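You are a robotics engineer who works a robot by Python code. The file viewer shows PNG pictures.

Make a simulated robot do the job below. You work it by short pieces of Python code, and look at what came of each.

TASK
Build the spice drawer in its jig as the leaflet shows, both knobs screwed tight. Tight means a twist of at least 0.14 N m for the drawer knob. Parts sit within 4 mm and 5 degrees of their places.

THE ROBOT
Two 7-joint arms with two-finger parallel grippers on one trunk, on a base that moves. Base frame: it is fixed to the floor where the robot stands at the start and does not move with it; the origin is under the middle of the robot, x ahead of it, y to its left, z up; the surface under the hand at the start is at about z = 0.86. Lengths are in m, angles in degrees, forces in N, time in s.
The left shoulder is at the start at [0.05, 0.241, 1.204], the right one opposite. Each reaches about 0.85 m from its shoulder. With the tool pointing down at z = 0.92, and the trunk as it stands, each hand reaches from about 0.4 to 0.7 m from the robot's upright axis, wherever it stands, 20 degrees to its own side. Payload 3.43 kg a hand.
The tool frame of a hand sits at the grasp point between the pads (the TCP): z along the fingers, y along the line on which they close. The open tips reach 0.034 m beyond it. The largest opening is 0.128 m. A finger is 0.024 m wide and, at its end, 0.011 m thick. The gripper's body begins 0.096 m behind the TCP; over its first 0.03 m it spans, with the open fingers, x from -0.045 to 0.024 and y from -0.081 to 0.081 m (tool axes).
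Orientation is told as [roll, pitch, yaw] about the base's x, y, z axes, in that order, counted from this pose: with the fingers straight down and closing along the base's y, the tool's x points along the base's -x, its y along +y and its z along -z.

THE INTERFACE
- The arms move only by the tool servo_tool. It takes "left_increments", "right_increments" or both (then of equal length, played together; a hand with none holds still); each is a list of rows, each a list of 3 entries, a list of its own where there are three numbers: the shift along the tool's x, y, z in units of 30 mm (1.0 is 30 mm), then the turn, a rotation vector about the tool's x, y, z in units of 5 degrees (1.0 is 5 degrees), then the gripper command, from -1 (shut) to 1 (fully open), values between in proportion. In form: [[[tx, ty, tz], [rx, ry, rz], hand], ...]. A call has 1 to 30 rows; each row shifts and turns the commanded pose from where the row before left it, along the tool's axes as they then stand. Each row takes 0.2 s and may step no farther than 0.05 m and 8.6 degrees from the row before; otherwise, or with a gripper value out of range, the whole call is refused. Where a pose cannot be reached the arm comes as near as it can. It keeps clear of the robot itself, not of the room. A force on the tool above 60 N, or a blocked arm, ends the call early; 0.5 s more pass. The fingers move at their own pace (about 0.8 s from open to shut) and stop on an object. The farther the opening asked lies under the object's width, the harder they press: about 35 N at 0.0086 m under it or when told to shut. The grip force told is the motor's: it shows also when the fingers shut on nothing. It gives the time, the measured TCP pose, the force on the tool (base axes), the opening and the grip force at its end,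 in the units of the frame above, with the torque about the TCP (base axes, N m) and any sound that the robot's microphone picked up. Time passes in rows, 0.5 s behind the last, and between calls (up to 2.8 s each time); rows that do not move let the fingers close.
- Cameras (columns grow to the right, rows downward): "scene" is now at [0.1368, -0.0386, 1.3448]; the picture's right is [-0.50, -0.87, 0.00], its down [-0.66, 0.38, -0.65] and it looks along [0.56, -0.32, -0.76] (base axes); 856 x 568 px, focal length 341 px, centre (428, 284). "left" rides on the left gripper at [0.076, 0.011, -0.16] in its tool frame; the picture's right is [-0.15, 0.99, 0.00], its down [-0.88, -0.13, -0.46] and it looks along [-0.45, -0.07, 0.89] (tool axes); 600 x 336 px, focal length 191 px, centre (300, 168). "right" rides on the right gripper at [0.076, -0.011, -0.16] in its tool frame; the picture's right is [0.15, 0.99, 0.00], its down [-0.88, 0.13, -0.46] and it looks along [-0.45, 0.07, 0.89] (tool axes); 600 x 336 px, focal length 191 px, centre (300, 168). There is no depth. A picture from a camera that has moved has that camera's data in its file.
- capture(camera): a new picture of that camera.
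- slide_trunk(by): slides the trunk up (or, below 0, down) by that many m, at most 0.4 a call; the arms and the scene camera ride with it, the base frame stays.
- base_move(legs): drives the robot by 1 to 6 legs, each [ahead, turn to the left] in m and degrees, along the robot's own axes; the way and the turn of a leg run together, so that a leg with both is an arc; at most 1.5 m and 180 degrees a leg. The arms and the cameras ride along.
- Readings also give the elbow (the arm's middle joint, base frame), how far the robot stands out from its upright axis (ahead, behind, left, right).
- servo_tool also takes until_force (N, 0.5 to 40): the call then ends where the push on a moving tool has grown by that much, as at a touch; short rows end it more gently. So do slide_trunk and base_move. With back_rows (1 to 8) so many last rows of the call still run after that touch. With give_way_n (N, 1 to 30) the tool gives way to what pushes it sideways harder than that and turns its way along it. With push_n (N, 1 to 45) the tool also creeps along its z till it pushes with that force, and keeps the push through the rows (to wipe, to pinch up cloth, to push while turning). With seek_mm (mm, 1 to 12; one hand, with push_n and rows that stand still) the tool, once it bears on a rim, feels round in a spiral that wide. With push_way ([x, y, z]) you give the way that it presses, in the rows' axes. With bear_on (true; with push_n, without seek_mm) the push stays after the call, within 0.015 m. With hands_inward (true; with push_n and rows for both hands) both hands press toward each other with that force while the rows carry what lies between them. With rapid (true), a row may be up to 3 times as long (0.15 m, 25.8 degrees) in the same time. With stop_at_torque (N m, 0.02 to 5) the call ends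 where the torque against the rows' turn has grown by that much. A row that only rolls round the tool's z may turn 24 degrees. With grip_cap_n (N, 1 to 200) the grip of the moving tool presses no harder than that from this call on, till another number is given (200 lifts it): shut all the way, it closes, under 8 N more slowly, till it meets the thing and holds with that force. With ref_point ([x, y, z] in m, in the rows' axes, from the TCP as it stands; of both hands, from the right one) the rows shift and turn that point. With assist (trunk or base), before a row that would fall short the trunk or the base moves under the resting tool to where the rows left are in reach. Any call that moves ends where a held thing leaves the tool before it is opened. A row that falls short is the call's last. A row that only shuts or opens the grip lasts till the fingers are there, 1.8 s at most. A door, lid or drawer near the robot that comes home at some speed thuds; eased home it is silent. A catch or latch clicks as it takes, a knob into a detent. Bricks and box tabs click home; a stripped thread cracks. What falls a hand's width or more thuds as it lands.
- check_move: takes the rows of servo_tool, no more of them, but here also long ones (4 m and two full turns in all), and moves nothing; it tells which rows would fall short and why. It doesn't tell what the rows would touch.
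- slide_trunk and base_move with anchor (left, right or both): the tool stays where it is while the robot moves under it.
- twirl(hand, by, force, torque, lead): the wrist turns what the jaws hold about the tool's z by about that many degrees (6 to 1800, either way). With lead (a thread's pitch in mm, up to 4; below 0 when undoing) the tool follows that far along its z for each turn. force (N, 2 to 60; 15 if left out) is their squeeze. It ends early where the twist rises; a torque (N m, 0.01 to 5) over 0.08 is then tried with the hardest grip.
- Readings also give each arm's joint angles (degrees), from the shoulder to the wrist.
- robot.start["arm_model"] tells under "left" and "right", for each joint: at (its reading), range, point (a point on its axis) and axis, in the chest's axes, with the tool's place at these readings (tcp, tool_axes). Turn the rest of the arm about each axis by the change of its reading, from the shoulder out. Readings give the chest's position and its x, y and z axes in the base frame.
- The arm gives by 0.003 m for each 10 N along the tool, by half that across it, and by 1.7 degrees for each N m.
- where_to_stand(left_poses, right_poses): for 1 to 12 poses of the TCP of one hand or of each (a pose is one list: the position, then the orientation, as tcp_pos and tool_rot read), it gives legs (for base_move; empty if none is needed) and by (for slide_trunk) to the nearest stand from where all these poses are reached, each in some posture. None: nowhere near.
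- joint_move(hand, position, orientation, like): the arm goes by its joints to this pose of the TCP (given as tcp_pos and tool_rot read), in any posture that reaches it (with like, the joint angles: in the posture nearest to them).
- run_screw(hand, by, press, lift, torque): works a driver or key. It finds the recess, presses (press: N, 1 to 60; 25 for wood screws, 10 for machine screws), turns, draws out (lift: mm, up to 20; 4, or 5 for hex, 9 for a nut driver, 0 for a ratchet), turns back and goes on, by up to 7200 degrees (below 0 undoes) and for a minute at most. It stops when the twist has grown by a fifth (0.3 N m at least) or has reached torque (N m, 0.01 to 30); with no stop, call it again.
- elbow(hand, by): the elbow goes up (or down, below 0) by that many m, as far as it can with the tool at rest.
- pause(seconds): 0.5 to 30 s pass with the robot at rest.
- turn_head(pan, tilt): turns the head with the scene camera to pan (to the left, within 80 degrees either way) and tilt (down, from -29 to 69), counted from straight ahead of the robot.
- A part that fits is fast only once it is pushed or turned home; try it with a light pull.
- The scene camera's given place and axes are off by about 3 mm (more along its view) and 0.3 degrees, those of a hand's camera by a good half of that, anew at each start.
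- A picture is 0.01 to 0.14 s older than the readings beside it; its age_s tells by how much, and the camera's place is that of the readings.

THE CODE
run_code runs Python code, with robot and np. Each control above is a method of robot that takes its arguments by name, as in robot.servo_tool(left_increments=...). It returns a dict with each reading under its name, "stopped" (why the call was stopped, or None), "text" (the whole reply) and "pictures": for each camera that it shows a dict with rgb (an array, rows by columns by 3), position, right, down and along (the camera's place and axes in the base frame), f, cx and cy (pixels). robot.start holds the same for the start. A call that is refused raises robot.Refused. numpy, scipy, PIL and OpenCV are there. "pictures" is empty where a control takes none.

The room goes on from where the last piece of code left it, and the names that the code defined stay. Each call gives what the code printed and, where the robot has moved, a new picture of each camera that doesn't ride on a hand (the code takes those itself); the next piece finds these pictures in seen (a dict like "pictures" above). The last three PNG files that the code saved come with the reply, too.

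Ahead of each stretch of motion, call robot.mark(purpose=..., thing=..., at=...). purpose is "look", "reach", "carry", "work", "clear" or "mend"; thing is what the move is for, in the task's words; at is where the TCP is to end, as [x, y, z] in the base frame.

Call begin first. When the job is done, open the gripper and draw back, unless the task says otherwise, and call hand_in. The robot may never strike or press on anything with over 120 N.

Request:
begin()

```text
The code runs in /workdir/runs/start0.
time: 0.0
left_tcp_pos: [0.3706, -0.0254, 1.1925]
left_tool_rot: [0.1, 0.0, 0.0]
left_force: [0.0, 0.0, -0.2]
left_ft_torque: [0.01, 0.0, 0.03]
left_grip_width: 0.1281
left_gripper_force: 0.0
left_joint angles: [127.2, 7.9, -92.8, 85.8, 126.6, -95.1, 78.6]
left_elbow: [0.2967, 0.2633, 1.3875]
right_tcp_pos: [0.2881, -0.4335, 1.1513]
right_tool_rot: [0.1, -0.1, -0.1]
right_force: [-0.1, 0.3, 0.2]
right_ft_torque: [-0.01, -0.01, 0.0]
right_grip_width: 0.1278
right_gripper_force: 0.0
right_joint angles: [31.4, 98.3, 0.8, 116.3, 112.5, -115.0, 29.1]
right_elbow: [0.0437, -0.5471, 1.2506]
trunk travel left (down, up): [-0.375, 0.026]
robot x, y, heading: [0.0022, -0.0004, 0.1]
stands out: [0.417, 0.28, 0.318, 0.612]
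chest position: [0.0006, 0.0001, 1.2031]
chest axes: [[1.0, 0.0, 0.0], [0.0, 1.0, 0.0], [0.0, 0.0, 1.0]]
head pan, tilt: [-30.0, 49.8]
at 0 s; pictures: scene
```

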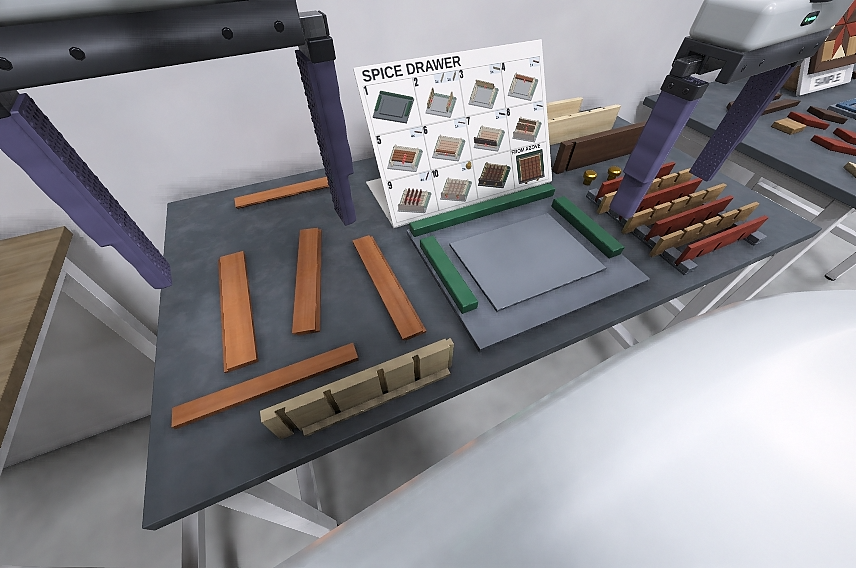

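```python
from PIL import Image
import json, os
print({k:(v if k not in('pictures',) else list(v.keys())) for k,v in robot.start.items() if k!='text'})
P={}
for c in ['scene','left','right']:
    r=robot.capture(camera=c)
    p=r['pictures'][c]; P[c]=p
    print(c,{k:v for k,v in p.items() if k!='rgb'})
im=Image.fromarray(P['scene']['rgb'])
im.crop((340,30,570,240)).resize((1380,1260),Image.LANCZOS).save('a.png')
Image.fromarray(P['left']['rgb']).resize((1200,672),Image.LANCZOS).save('b.png')
Image.fromarray(P['right']['rgb']).resize((1200,672),Image.LANCZOS).save('c.png')
```

```text
{'stopped': None, 'time': 0.0, 'left_tcp_pos': [0.3706, -0.0254, 1.1925], 'left_tool_rot': [0.1, 0.0, 0.0], 'left_force': [0.0, 0.0, -0.2], 'left_ft_torque': [0.01, 0.0, 0.03], 'left_grip_width': 0.1281, 'left_gripper_force': 0.0, 'left_joint angles': [127.2, 7.9, -92.8, 85.8, 126.6, -95.1, 78.6], 'left_elbow': [0.2967, 0.2633, 1.3875], 'right_tcp_pos': [0.2881, -0.4335, 1.1513], 'right_tool_rot': [0.1, -0.1, -0.1], 'right_force': [-0.1, 0.3, 0.2], 'right_ft_torque': [-0.01, -0.01, 0.0], 'right_grip_width': 0.1278, 'right_gripper_force': 0.0, 'right_joint angles': [31.4, 98.3, 0.8, 116.3, 112.5, -115.0, 29.1], 'right_elbow': [0.0437, -0.5471, 1.2506], 'trunk travel left (down, up)': [-0.375, 0.026], 'robot x, y, heading': [0.0022, -0.0004, 0.1], 'stands out': [0.417, 0.28, 0.318, 0.612], 'chest position': [0.0006, 0.0001, 1.2031], 'chest axes': [[1.0, 0.0, 0.0], [0.0, 1.0, 0.0], [0.0, 0.0, 1.0]], 'head pan, tilt': [-30.0, 49.8], 'pictures': ['scene', 'right', 'left'], 'arm_model': {'left': {'at': [127.22, 7.89, -92.8, 85.75, 126.62, -95.06, 78.62], 'range': [[-66.0, 170.0], [-23.0, 147.0], [-147.0, 147.0], [2.0, 144.0], [-164.0, 164.0], [-115.0, 115.0], [-172.0, 172.0]], 'point': [[0.05, 0.1768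, 0.0], [0.05, 0.2412, 0.0], [0.1234, 0.2539, 0.0557], [0.2973, 0.2639, 0.1866], [0.3317, 0.1744, 0.207], [0.3718, -0.0248, 0.225], [0.3718, -0.0248, 0.17]], 'axis': [[0.0, -1.0, 0.0], [-0.6048, 0.0, 0.7964], [-0.7888, -0.1372, -0.5991], [0.5988, 0.0483, -0.7995], [-0.1967, 0.9765, -0.0883], [-0.9803, -0.1974, -0.0001], [-0.0001, 0.0, 1.0]], 'slides': [False, False, False, False, False, False, False], 'tcp': [0.3719, -0.0249, -0.011], 'tool_axes': [[-1.0, -0.0001, -0.0001], [-0.0001, 1.0, 0.0], [0.0001, 0.0, -1.0]]}, 'right': {'at': [31.42, 98.32, 0.81, 116.33, 112.53, -115.04, 29.13], 'range': [[-66.0, 170.0], [-23.0, 147.0], [-147.0, 147.0], [2.0, 144.0], [-164.0, 164.0], [-115.0, 115.0], [-172.0, 172.0]], 'point': [[0.05, -0.1767, 0.0], [0.05, -0.2411, 0.0], [0.043, -0.3332, 0.0115], [0.0435, -0.5478, 0.0489], [0.1257, -0.5232, 0.0965], [0.2872, -0.4333, 0.1828], [0.2872, -0.4333, 0.1278]], 'axis': [[0.0, -1.0, 0.0], [-0.8533, 0.0, -0.5213], [-0.0754, -0.9895, 0.1234], [-0.5279, 0.1446, 0.8369], [0.7916, 0.4408, 0.4232], [0.4865, -0.8737, 0.0], [-0.0001, -0.0001, -1.0]], 'slides': [False, False, False, False, False, False, False], 'tcp': [0.2872, -0.4333, -0.0532], 'tool_axes': [[-1.0, 0.0003, 0.0001], [0.0003, 1.0, -0.0001], [-0.0001, -0.0001, -1.0]]}}}
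scene {'position': array([ 0.1368, -0.0386,  1.3448]), 'right': array([-0.4996, -0.8663,  0.    ]), 'down': array([-0.6618,  0.3816, -0.6453]), 'along': array([ 0.559 , -0.3224, -0.7639]), 'f': 340.7, 'cx': 428.0, 'cy': 284.0, 'age_s': 0.024}
left {'position': array([ 0.2958, -0.0129,  1.353 ]), 'right': array([ 1.467e-01,  9.891e-01, -4.000e-04]), 'down': array([ 0.8797, -0.1302,  0.4574]), 'along': array([ 0.4524, -0.0675, -0.8893]), 'f': 190.8, 'cx': 300.0, 'cy': 168.0, 'age_s': 0.051}
right {'position': array([ 0.2107, -0.4447,  1.3093]), 'right': array([-0.1455,  0.9894, -0.0014]), 'down': array([0.8806, 0.1302, 0.4555]), 'along': array([ 0.4508,  0.0651, -0.8902]), 'f': 190.8, 'cx': 300.0, 'cy': 168.0, 'age_s': 0.033}
at 0 s; pictures: a.png, b.png, c.png
```

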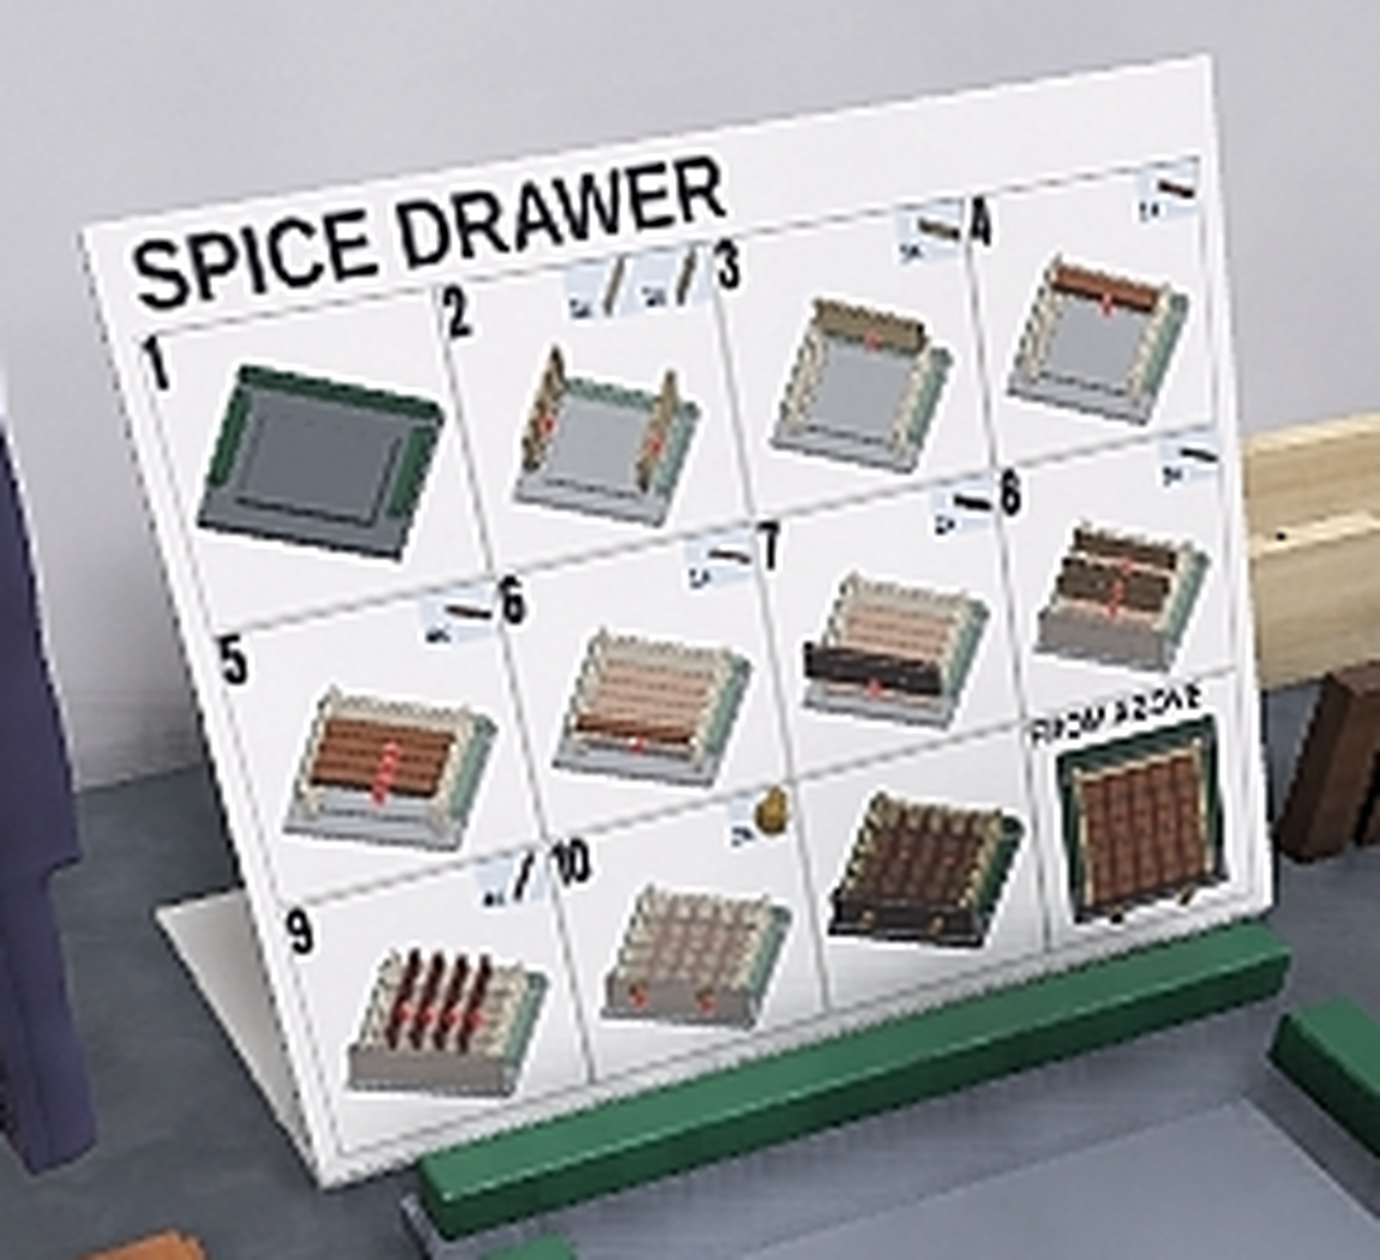

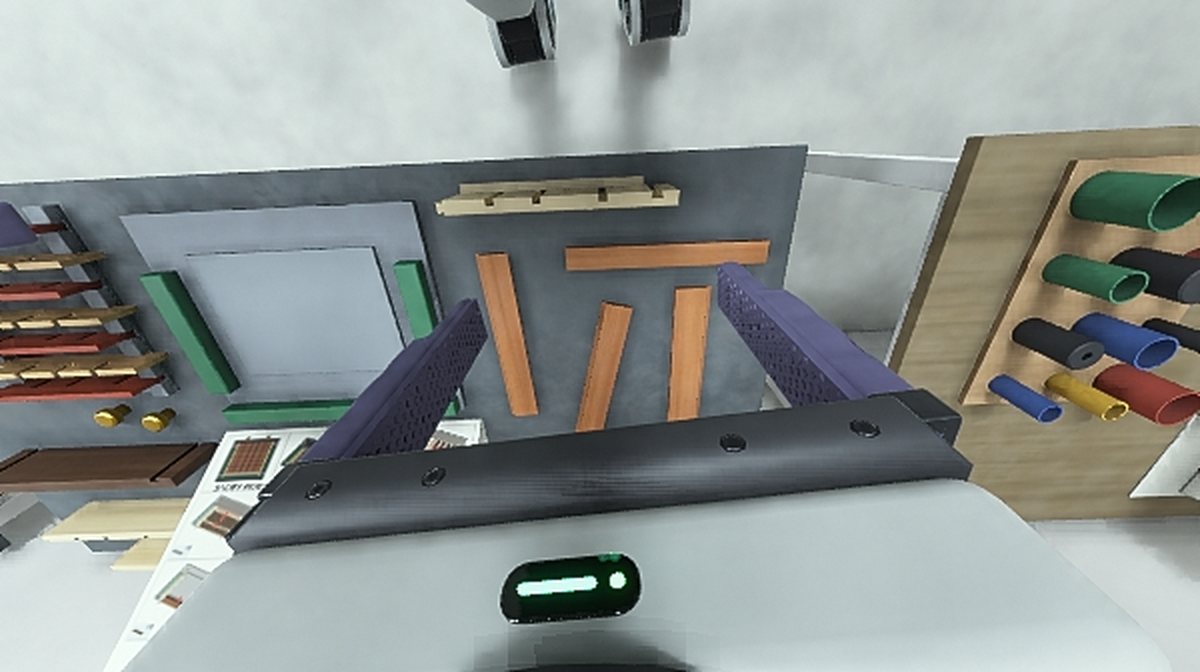

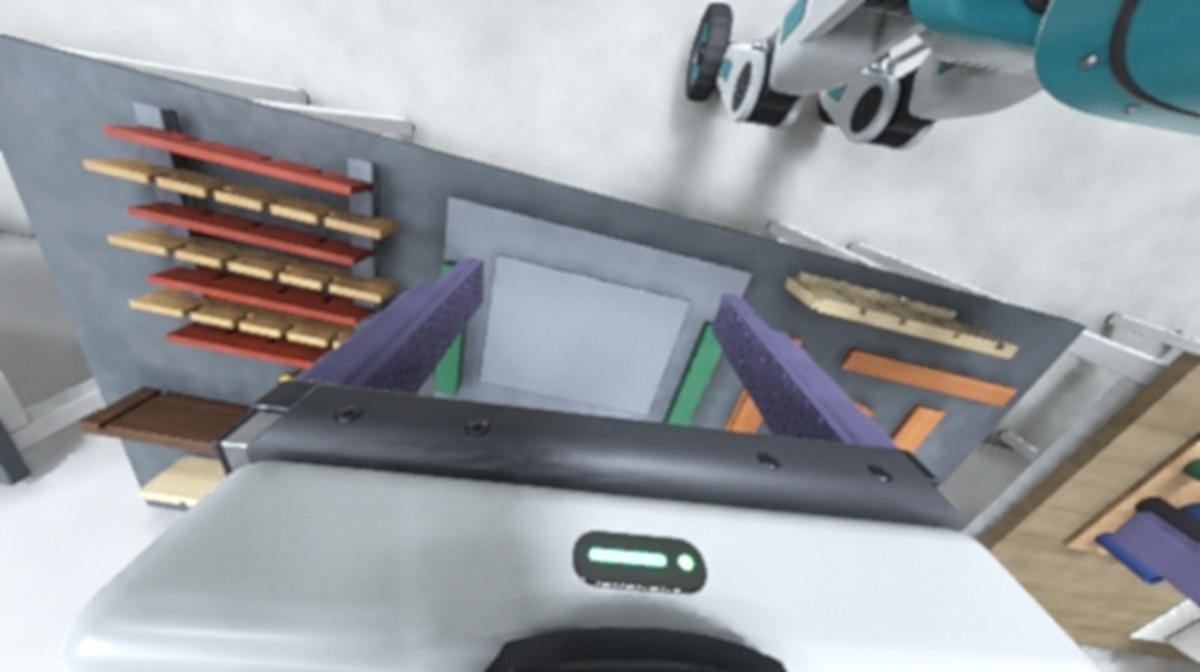

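```python
import cv2
from scipy.spatial.transform import Rotation as Rot
np.set_printoptions(precision=4,suppress=True)
def ray(p,u,v):
    d=p['along']+p['right']*(u-p['cx'])/p['f']+p['down']*(v-p['cy'])/p['f']
    return d/np.linalg.norm(d)
def bp(p,u,v,z):
    d=ray(p,u,v); return p['position']+d*(z-p['position'][2])/d[2]
def proj(p,X):
    X=np.asarray(X,float)-p['position']
    z=X@p['along']
    return np.stack([p['cx']+p['f']*(X@p['right'])/z, p['cy']+p['f']*(X@p['down'])/z],-1)
def tri(obs):
    A=np.zeros((3,3));b=np.zeros(3)
    for p,u,v in obs:
        d=ray(p,u,v);M=np.eye(3)-np.outer(d,d);A+=M;b+=M@p['position']
    X=np.linalg.solve(A,b)
    return X,[np.round(proj(p,X)-[u,v],1).tolist() for p,u,v in obs]
def top(p,z,x0,x1,y0,y1,res=0.001,grid=0.05):
    xs=np.arange(x1,x0,-res);ys=np.arange(y1,y0,-res)
    Y,X=np.meshgrid(ys,xs)
    W=np.stack([X,Y,np.full_like(X,z)],-1)
    uv=proj(p,W).astype(np.float32)
    o=cv2.remap(p['rgb'],uv[...,0]-0.5,uv[...,1]-0.5,cv2.INTER_CUBIC)
    o=np.ascontiguousarray(o)
    if grid:
        for x in np.arange(np.ceil(x0/grid)*grid,x1,grid):
            r=int(round((x1-x)/res)); cv2.line(o,(0,r),(14,r),(255,255,0),1); cv2.putText(o,'%.2f'%x,(16,r+4),0,0.4,(255,255,0),1)
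        for y in np.arange(np.ceil(y0/grid)*grid,y1,grid):
            c=int(round((y1-y)/res)); cv2.line(o,(c,0),(c,14),(255,255,0),1); cv2.putText(o,'%.2f'%y,(c-18,26),0,0.4,(255,255,0),1)
    return o
def crop(p,u0,v0,u1,v1,s,name=None,tick=10):
    im=np.array(Image.fromarray(p['rgb']).crop((u0,v0,u1,v1)).resize(((u1-u0)*s,(v1-v0)*s),Image.BICUBIC))
    if tick:
        for u in range((u0//tick+1)*tick,u1,tick):
            c=(u-u0)*s; cv2.line(im,(c,0),(c,8),(255,0,255),1)
            if u%(2*tick)==0: cv2.putText(im,str(u),(c-14,20),0,0.4,(255,0,255),1)
        for v in range((v0//tick+1)*tick,v1,tick):
            r=(v-v0)*s; cv2.line(im,(0,r),(8,r),(255,0,255),1)
            if v%(2*tick)==0: cv2.putText(im,str(v),(10,r+4),0,0.4,(255,0,255),1)
    if name: Image.fromarray(im).save(name)
    return im
def save(a,n): Image.fromarray(a).save(n)
S0=P['scene'];L0=P['left'];R0=P['right']
save(top(S0,0.86,0.15,0.8,-0.95,0.25,0.0008),'a.png')
crop(S0,530,80,800,290,5,'b.png')
crop(S0,160,160,480,450,4,'c.png')
```

```text
at 0 s; pictures: a.png, b.png, c.png
```

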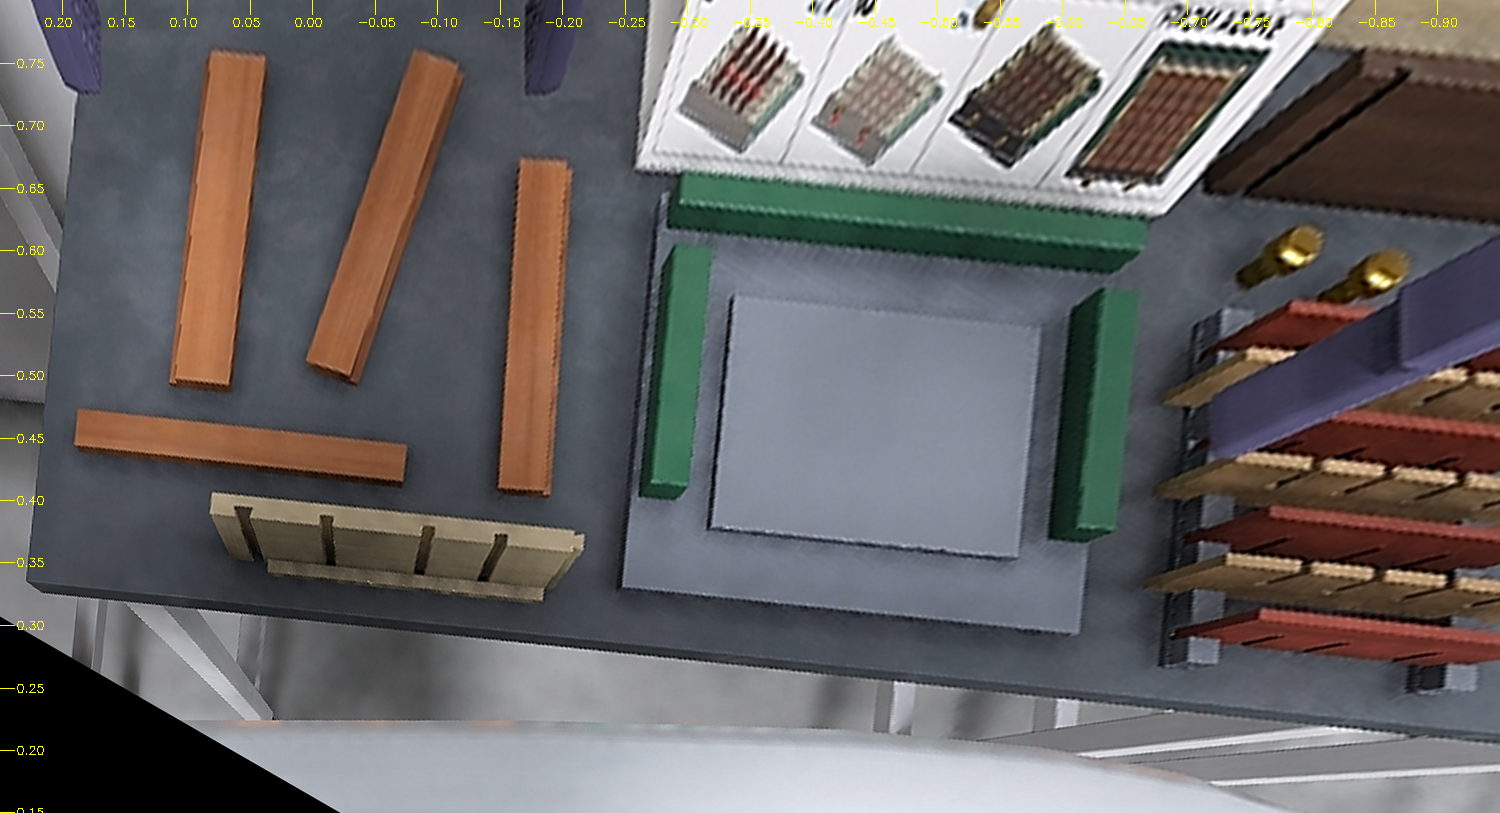

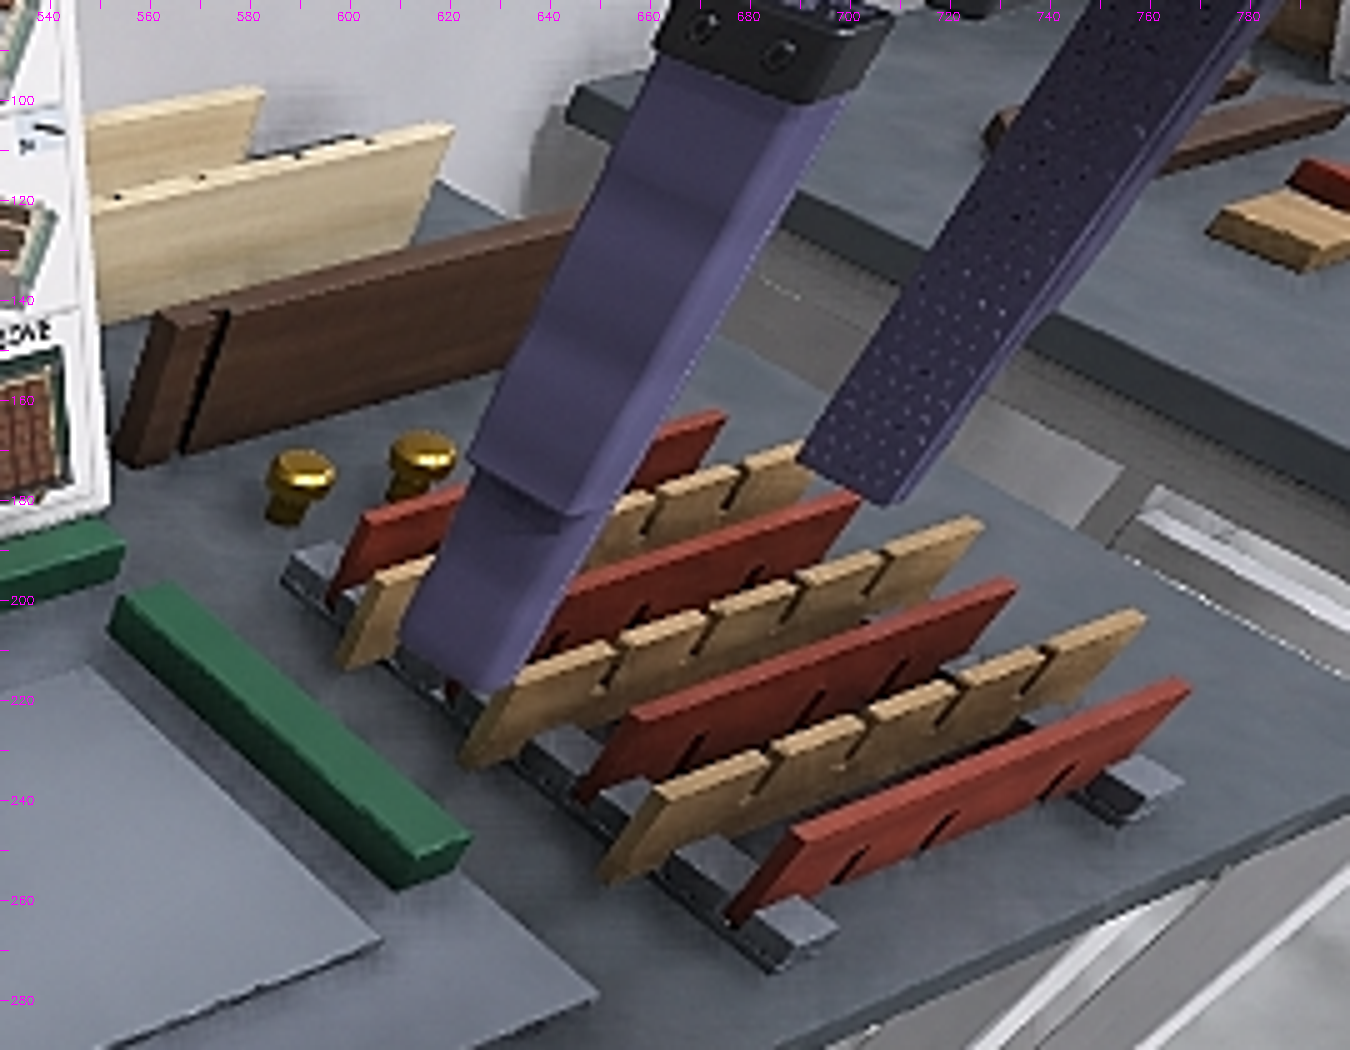

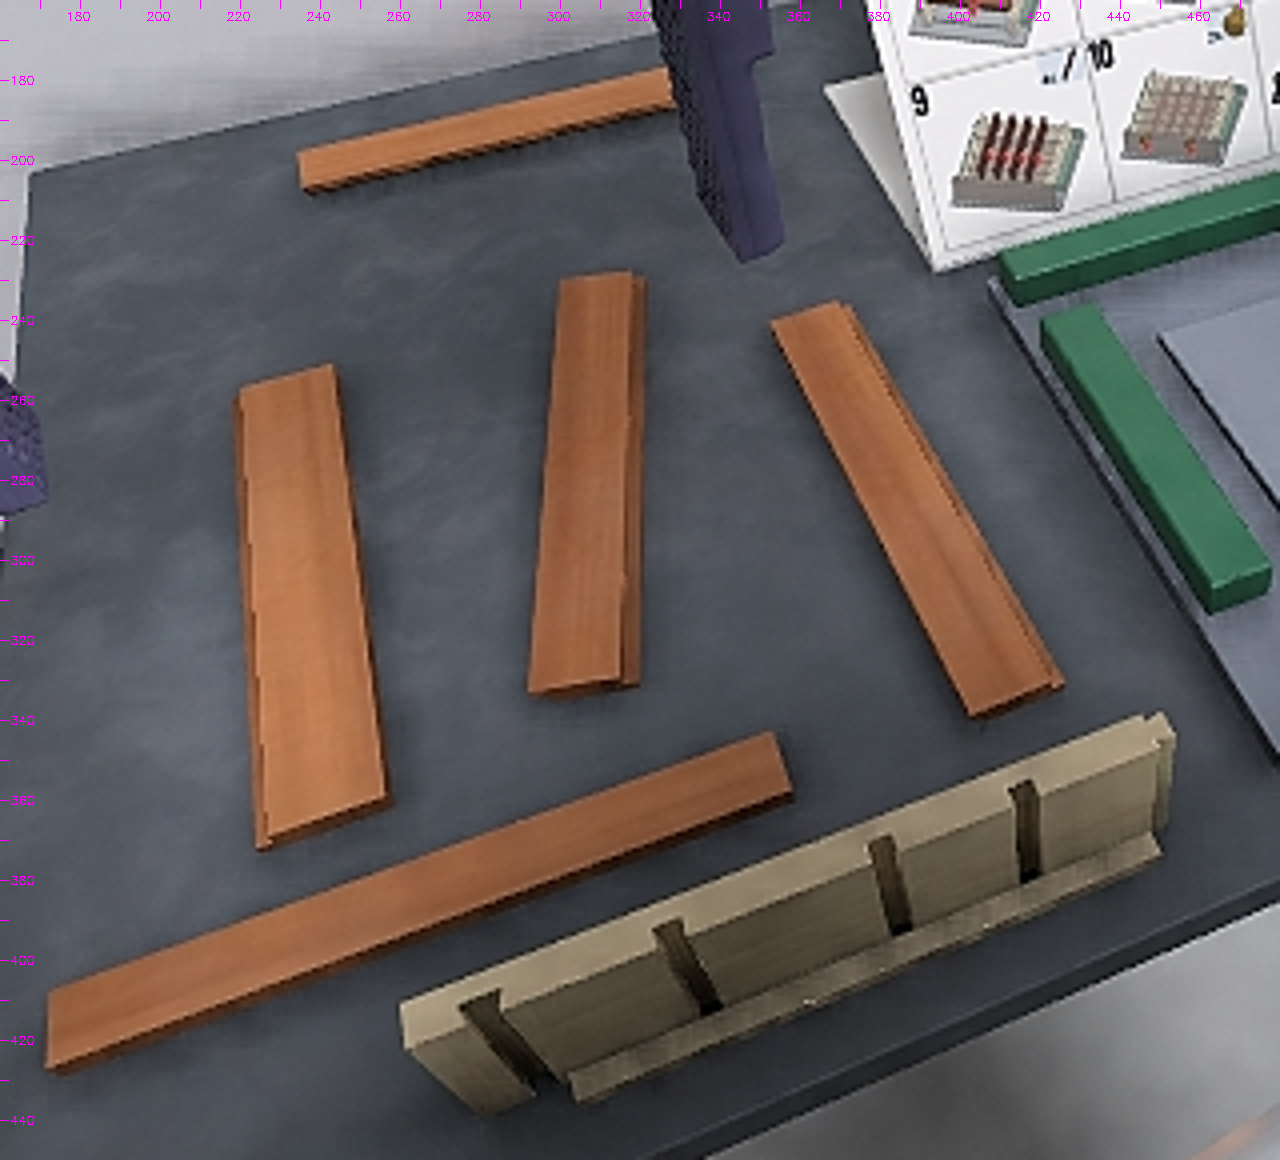

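```python
robot.mark(purpose="look",thing="leaflet and parts",at=[0.2881,-0.4335,1.1513])
r=robot.turn_head(pan=-68,tilt=35)
S1=robot.capture(camera='scene')['pictures']['scene']
r=robot.turn_head(pan=-2,tilt=45)
S2=robot.capture(camera='scene')['pictures']['scene']
print(r['text'])
save(S1['rgb'],'a.png')
crop(S1,0,0,428,400,3,'b.png')
```

```text
time: 3.2
left_tcp_pos: [0.3706, -0.0254, 1.1925]
left_tool_rot: [0.1, 0.0, 0.0]
left_force: [0.3, -0.2, 0.6]
left_ft_torque: [-0.01, 0.02, -0.03]
left_grip_width: 0.1281
left_gripper_force: 0.1
left_joint angles: [127.2, 7.9, -92.8, 85.8, 126.6, -95.1, 78.6]
left_elbow: [0.2967, 0.2633, 1.3875]
right_tcp_pos: [0.2881, -0.4335, 1.1513]
right_tool_rot: [0.1, -0.1, -0.1]
right_force: [-0.1, -0.8, -0.9]
right_ft_torque: [-0.02, -0.06, -0.01]
right_grip_width: 0.1278
right_gripper_force: 0.1
right_joint angles: [31.4, 98.3, 0.8, 116.3, 112.5, -115.0, 29.1]
right_elbow: [0.0437, -0.5471, 1.2506]
trunk travel left (down, up): [-0.375, 0.026]
robot x, y, heading: [0.0022, -0.0004, 0.1]
stands out: [0.417, 0.28, 0.318, 0.612]
chest position: [0.0006, 0.0001, 1.2031]
chest axes: [[1.0, 0.0, 0.0], [0.0, 1.0, 0.0], [0.0, 0.0, 1.0]]
head pan, tilt: [-2.0, 45.0]
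at 3 s; pictures: scene, a.png, b.png
```

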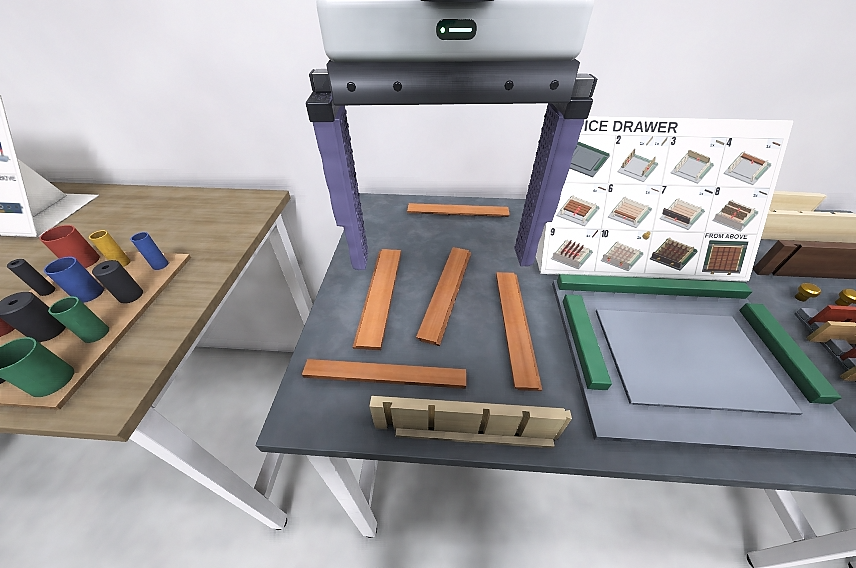

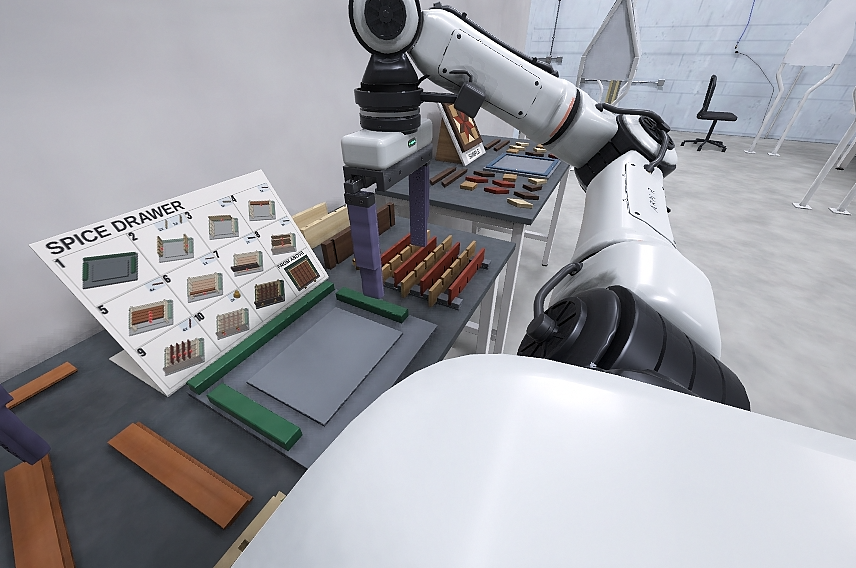

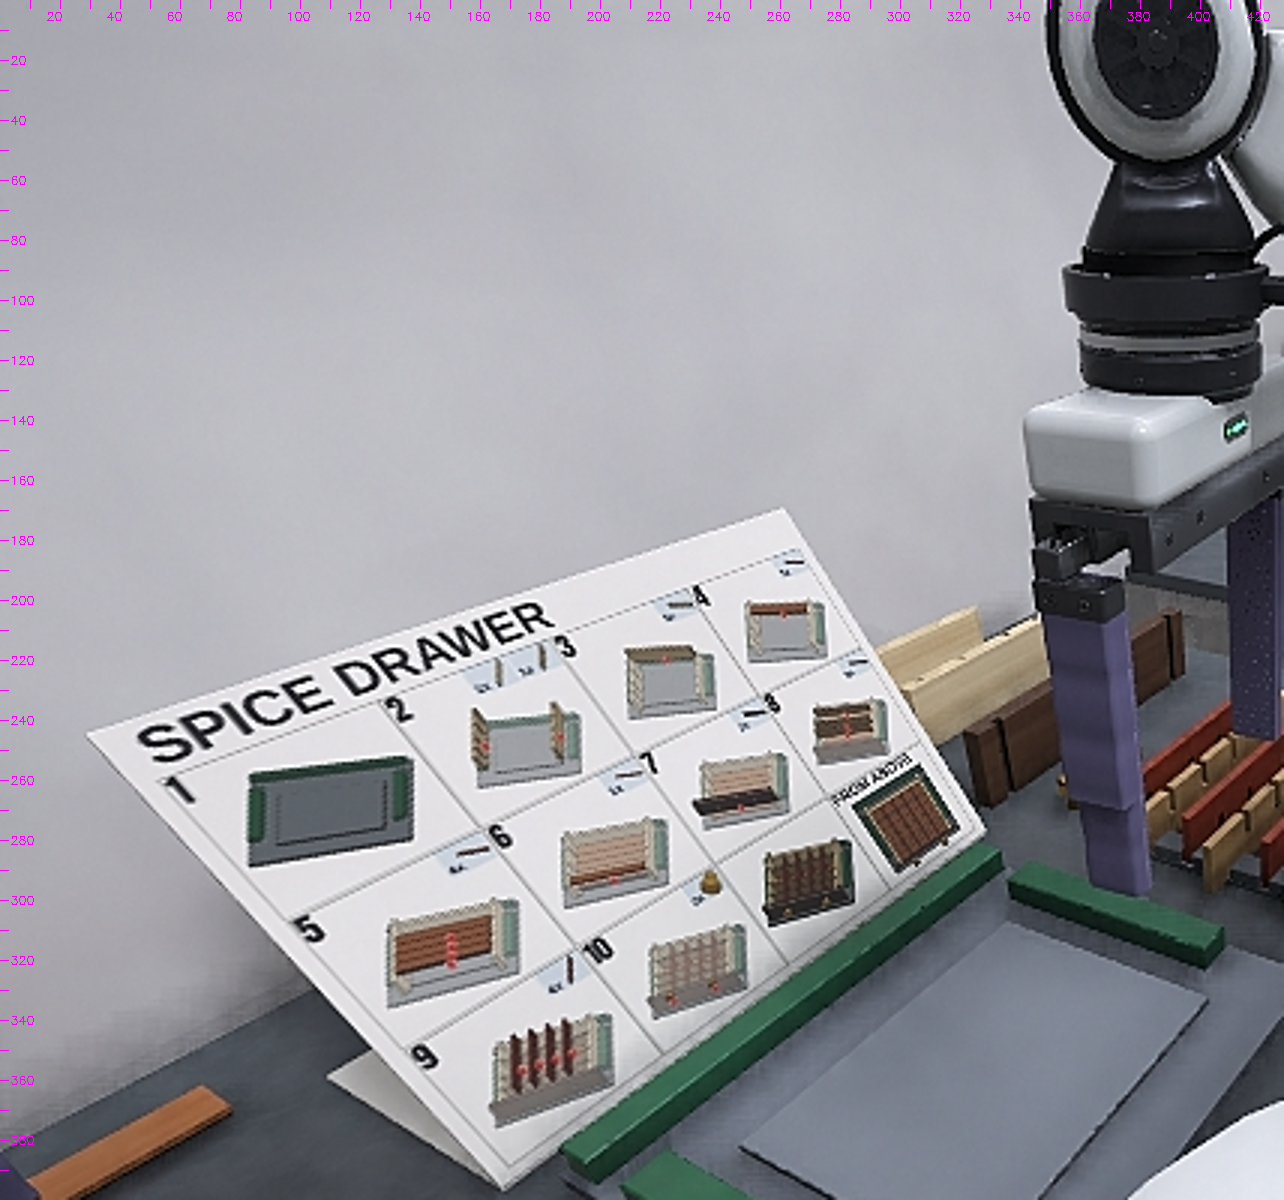

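```python
def rect_leaf(p,c,W=1600,H=1200):
    M=cv2.getPerspectiveTransform(np.float32([[0,0],[W,0],[W,H],[0,H]]),np.float32(c)-0.5)
    return cv2.warpPerspective(p['rgb'],M,(W,H),flags=cv2.INTER_LANCZOS4|cv2.WARP_INVERSE_MAP)
c0=[(353,68),(541.5,39),(552,182),(393.5,228)]
c1=[(28.5,244.5),(261,169),(329,278),(167.5,397)]
for a,b in zip(c0,c1): print(tri([(S0,*a),(S1,*b)]))
save(rect_leaf(S1,c1),'a.png')
crop(S2,540,100,856,330,5,'b.png')
crop(S2,280,180,600,470,4,'c.png')
```

```text
(array([ 0.8407, -0.28  ,  1.1162]), [[-0.2, -0.5], [0.5, 0.4]])
(array([ 0.7877, -0.7018,  1.1208]), [[-0.0, -0.4], [0.2, 0.3]])
(array([ 0.6203, -0.6701,  0.866 ]), [[-0.0, -0.3], [0.1, 0.2]])
(array([ 0.6701, -0.2593,  0.8573]), [[-0.1, -0.3], [0.3, 0.3]])
at 3 s; pictures: a.png, b.png, c.png
```

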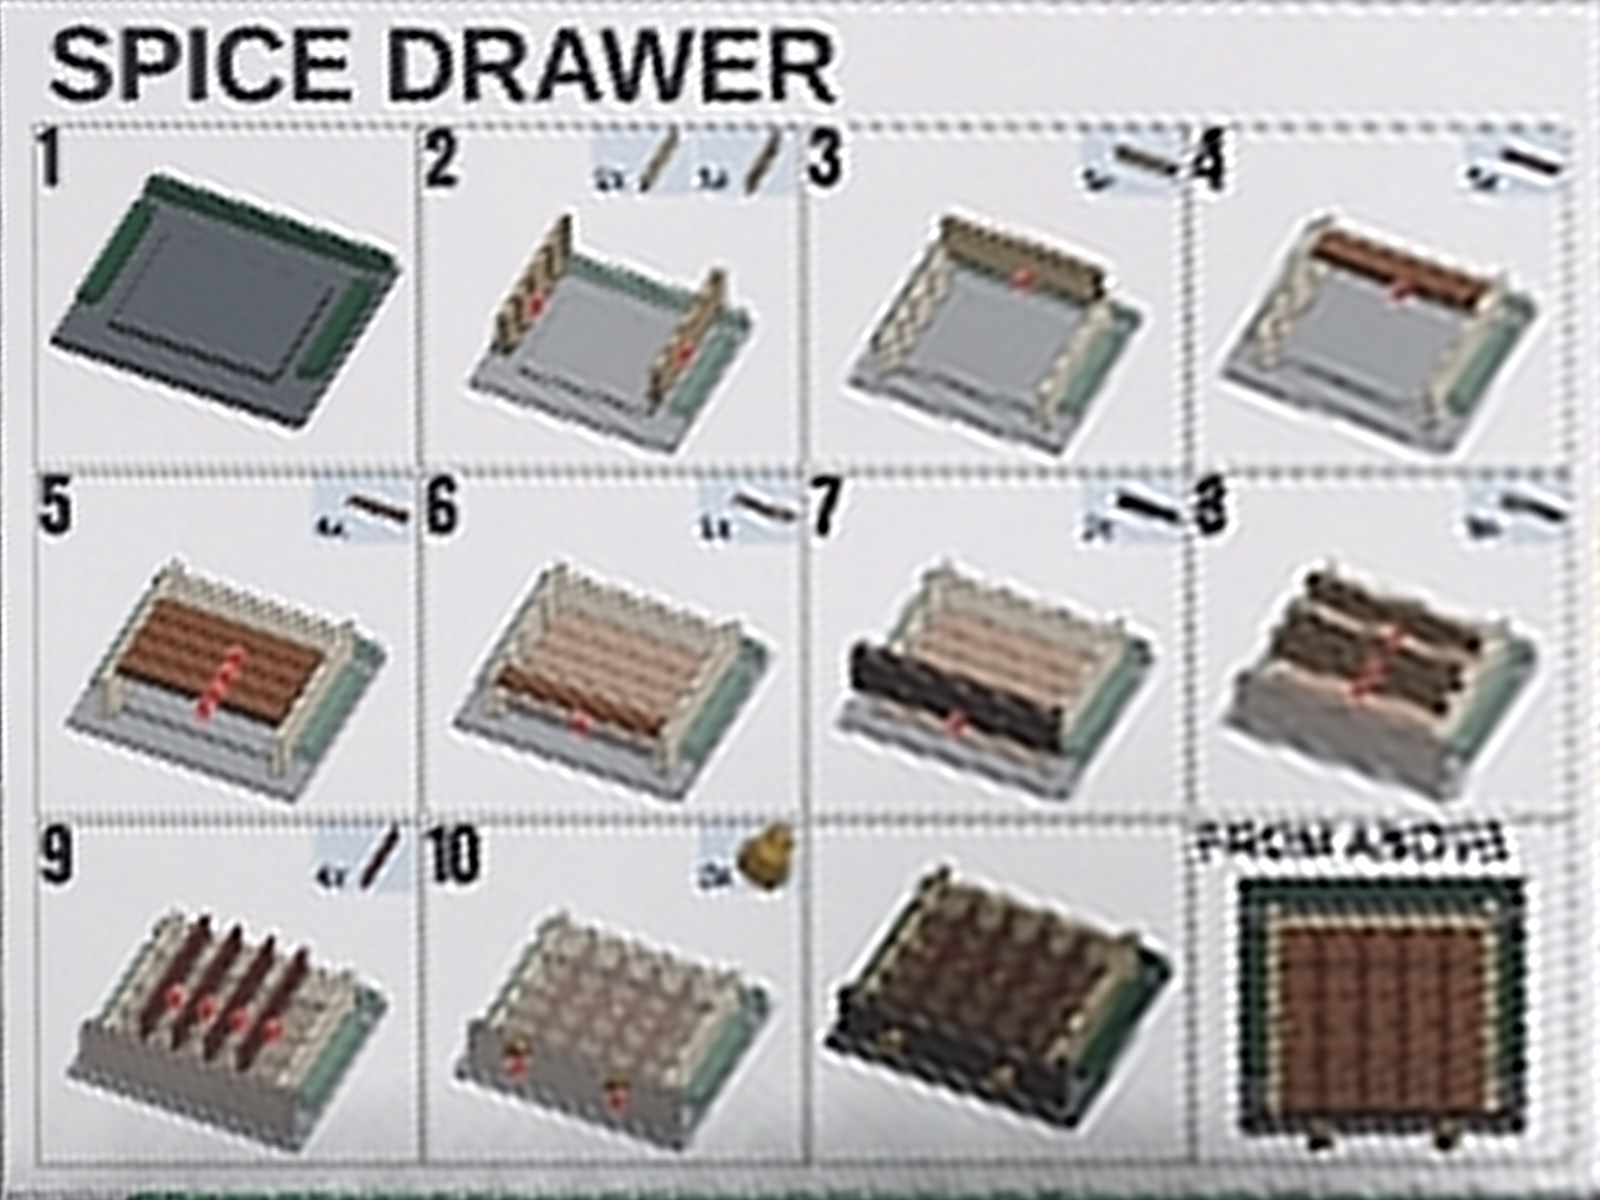

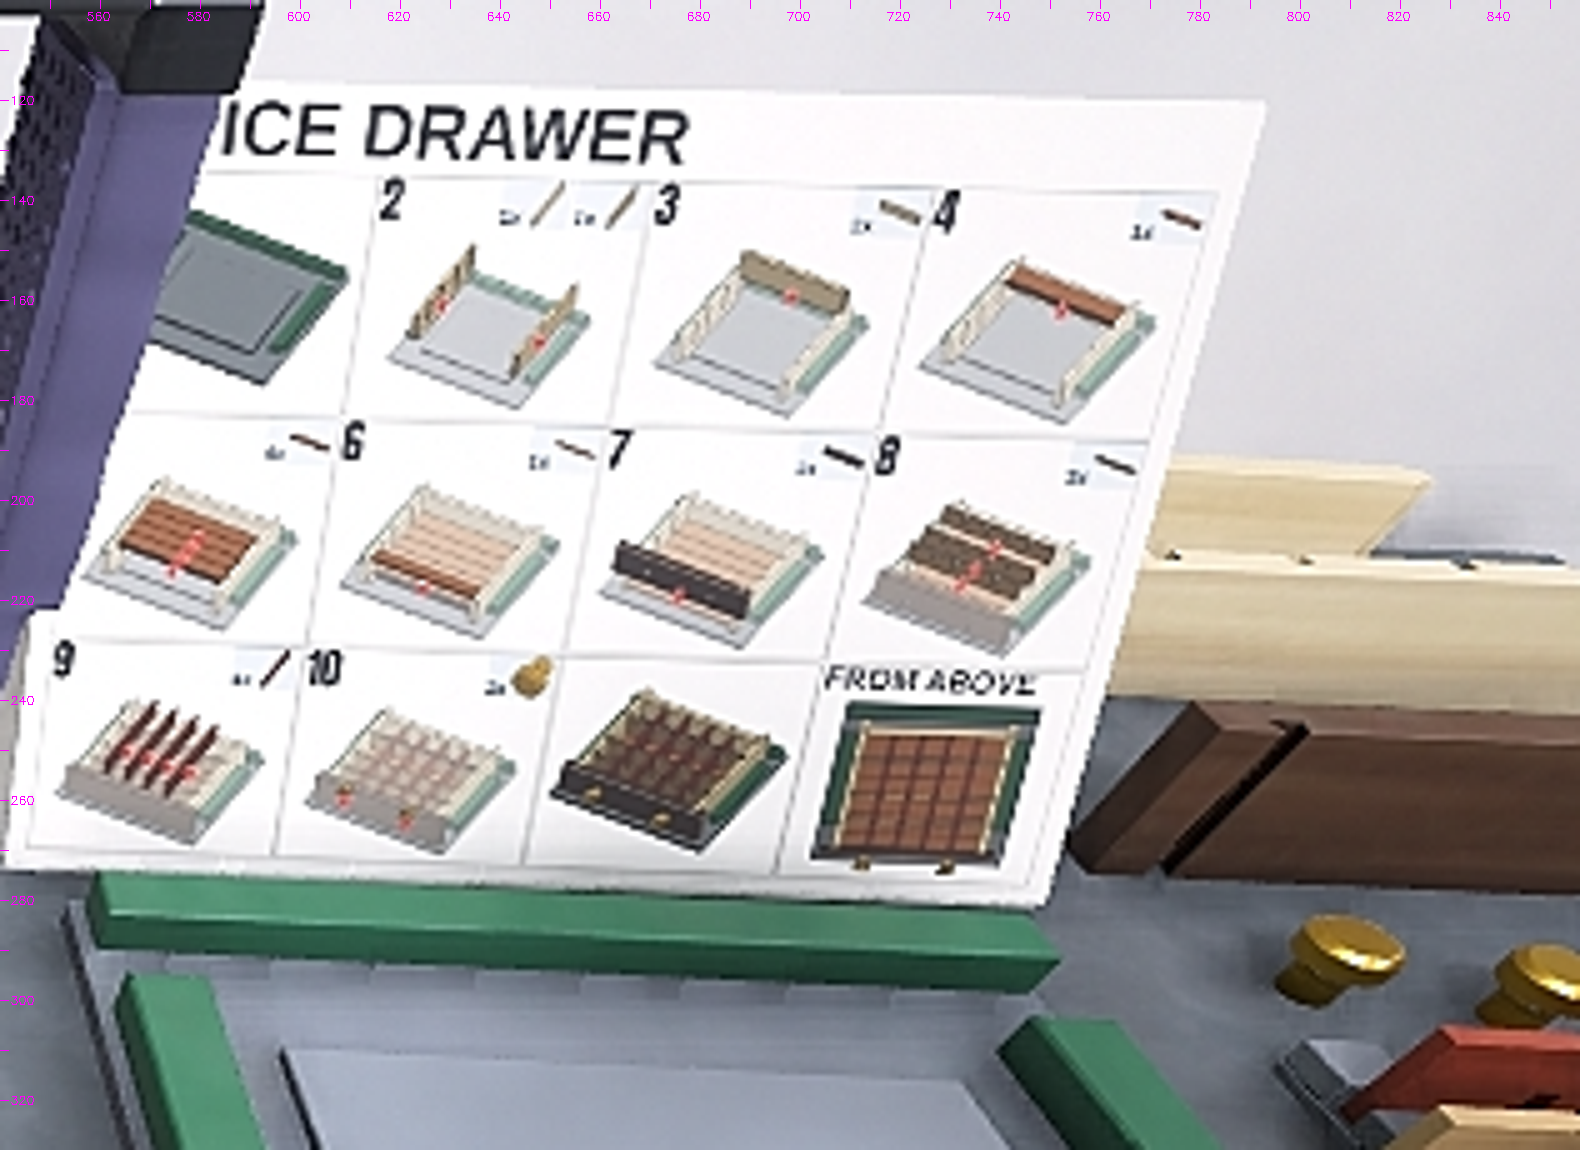

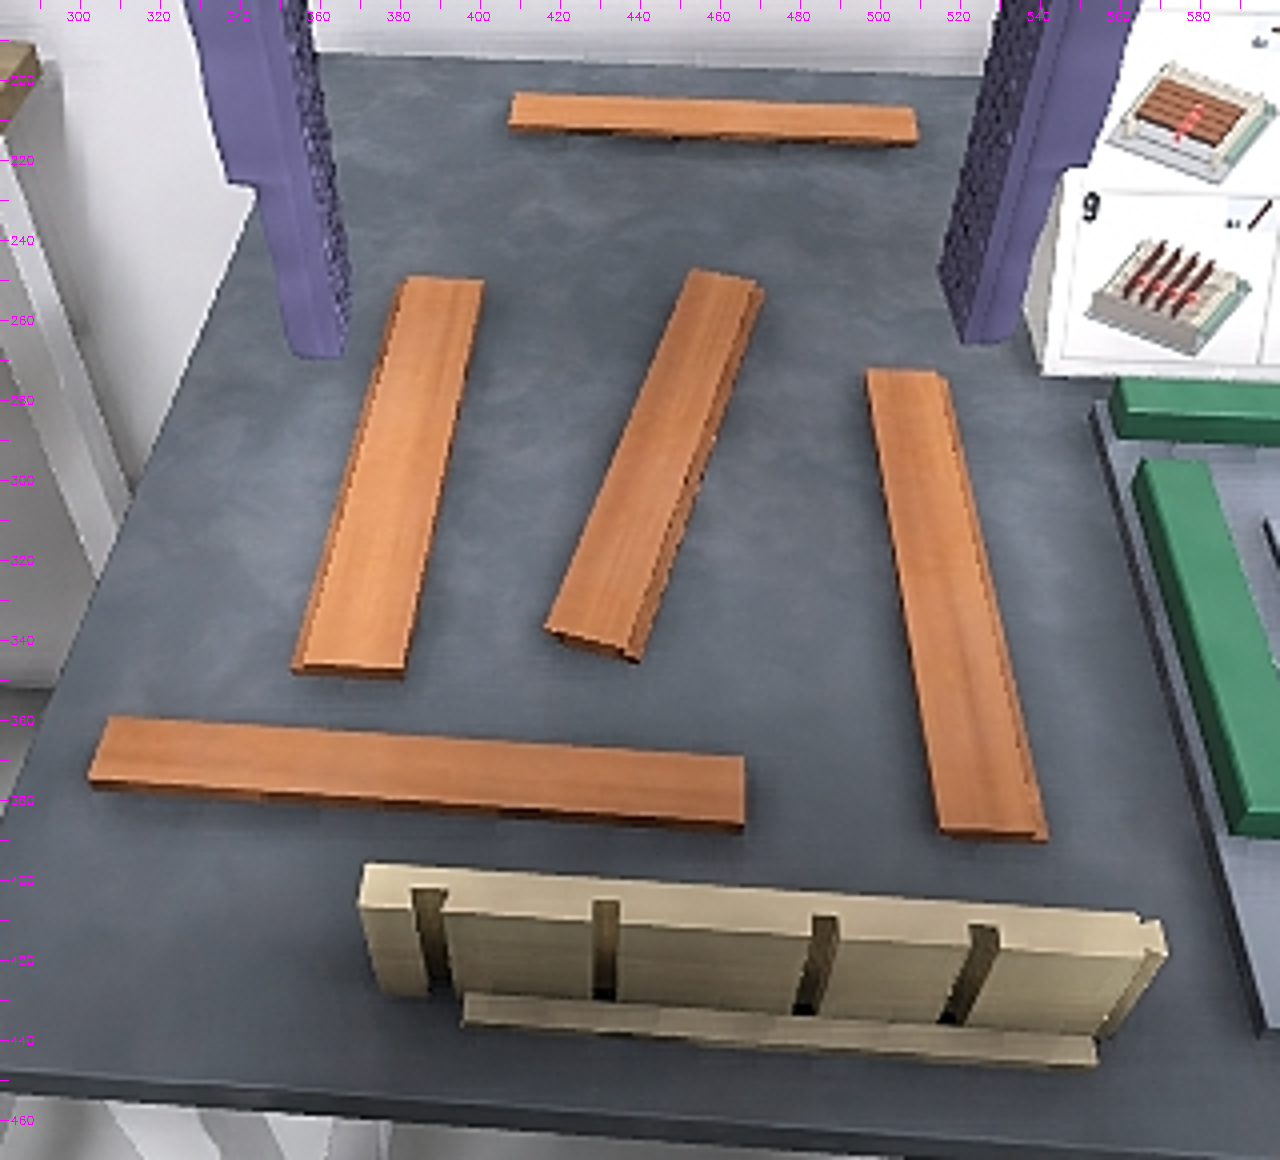

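```python
print('table FL',tri([(S2,256.5,446),(S0,142.5,527),(L0,403.5,72.5),(R0,541,160)]))
print('table BL',bp(S0,167,202.5,0.86))
print('table FR',bp(S0,822,229,0.86),bp(R0,1,17,0.86))
print('table BR',bp(R0,70,247,0.86), bp(S0,617,116,0.86))
print('wall floor',bp(S2,200,347,0),bp(S2,290,350,0))
print('wheels',bp(L0,262,32,0.08),bp(L0,327,20,0.08),bp(R0,380,60,0.08),bp(R0,440,72,0.08),bp(R0,352,48,0.08))
for uv in [(408,203.5),(509,207),(407,211.5),(509.5,215)]: print('E',bp(S2,*uv,0.868))
for uv in [(826,196),(772,192.5)]: print('back',bp(S2,*uv,0.92))
print('leftside',bp(S0,621,105,0.93),bp(S0,549,119,0.93))
print('front',bp(S2,779,240,0.94),bp(S2,759,274,0.86))
print('left table',bp(S2,125,437,0.86),bp(S2,290,191,0.86))
print('legs',bp(S2,370,535,0),bp(S2,750,562,0.0),bp(S2,280,528,0))
crop(L0,0,0,300,336,4,'a.png');crop(R0,0,0,300,300,4,'b.png');crop(R0,300,0,600,260,4,'c.png')
print([m for m in dir(robot) if not m.startswith('_')])
```

```text
table FL (array([0.3378, 0.2344, 0.8419]), [[0.7, 2.5], [4.6, 3.6], [1.3, -0.1], [0.1, 3.4]])
table BL [1.0117 0.1602 0.86  ]
table FR [ 0.2015 -1.057   0.86  ] [ 0.2042 -1.0163  0.86  ]
table BR [ 0.8467 -1.1339  0.86  ] [ 0.7983 -1.1167  0.86  ]
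wall floor [1.1193 1.0436 0.    ] [1.0874 0.6133 0.    ]
wheels [ 0.0823 -0.1927  0.08  ] [0.0817 0.1646 0.08  ] [ 0.0944 -0.0099  0.08  ] [0.102  0.3514 0.08  ] [ 0.0617 -0.1806  0.08  ]
E [0.9363 0.0221 0.868 ]
E [ 0.9102 -0.24    0.868 ]
E [0.8985 0.0244 0.868 ]
E [ 0.8736 -0.2337  0.868 ]
back [ 0.85   -0.9901  0.92  ]
back [ 0.8705 -0.872   0.92  ]
leftside [ 0.7457 -1.0282  0.93  ] [ 0.782  -0.7874  0.93  ]
front [ 0.6609 -0.7102  0.94  ] [ 0.6483 -0.717   0.86  ]
left table [0.3533 0.4169 0.86  ] [1.026  0.3542 0.86  ]
legs [0.3633 0.1771 0.    ] [ 0.2539 -1.002   0.    ] [0.3923 0.4727 0.    ]
['Refused', 'start']
at 3 s; pictures: a.png, b.png, c.png
```

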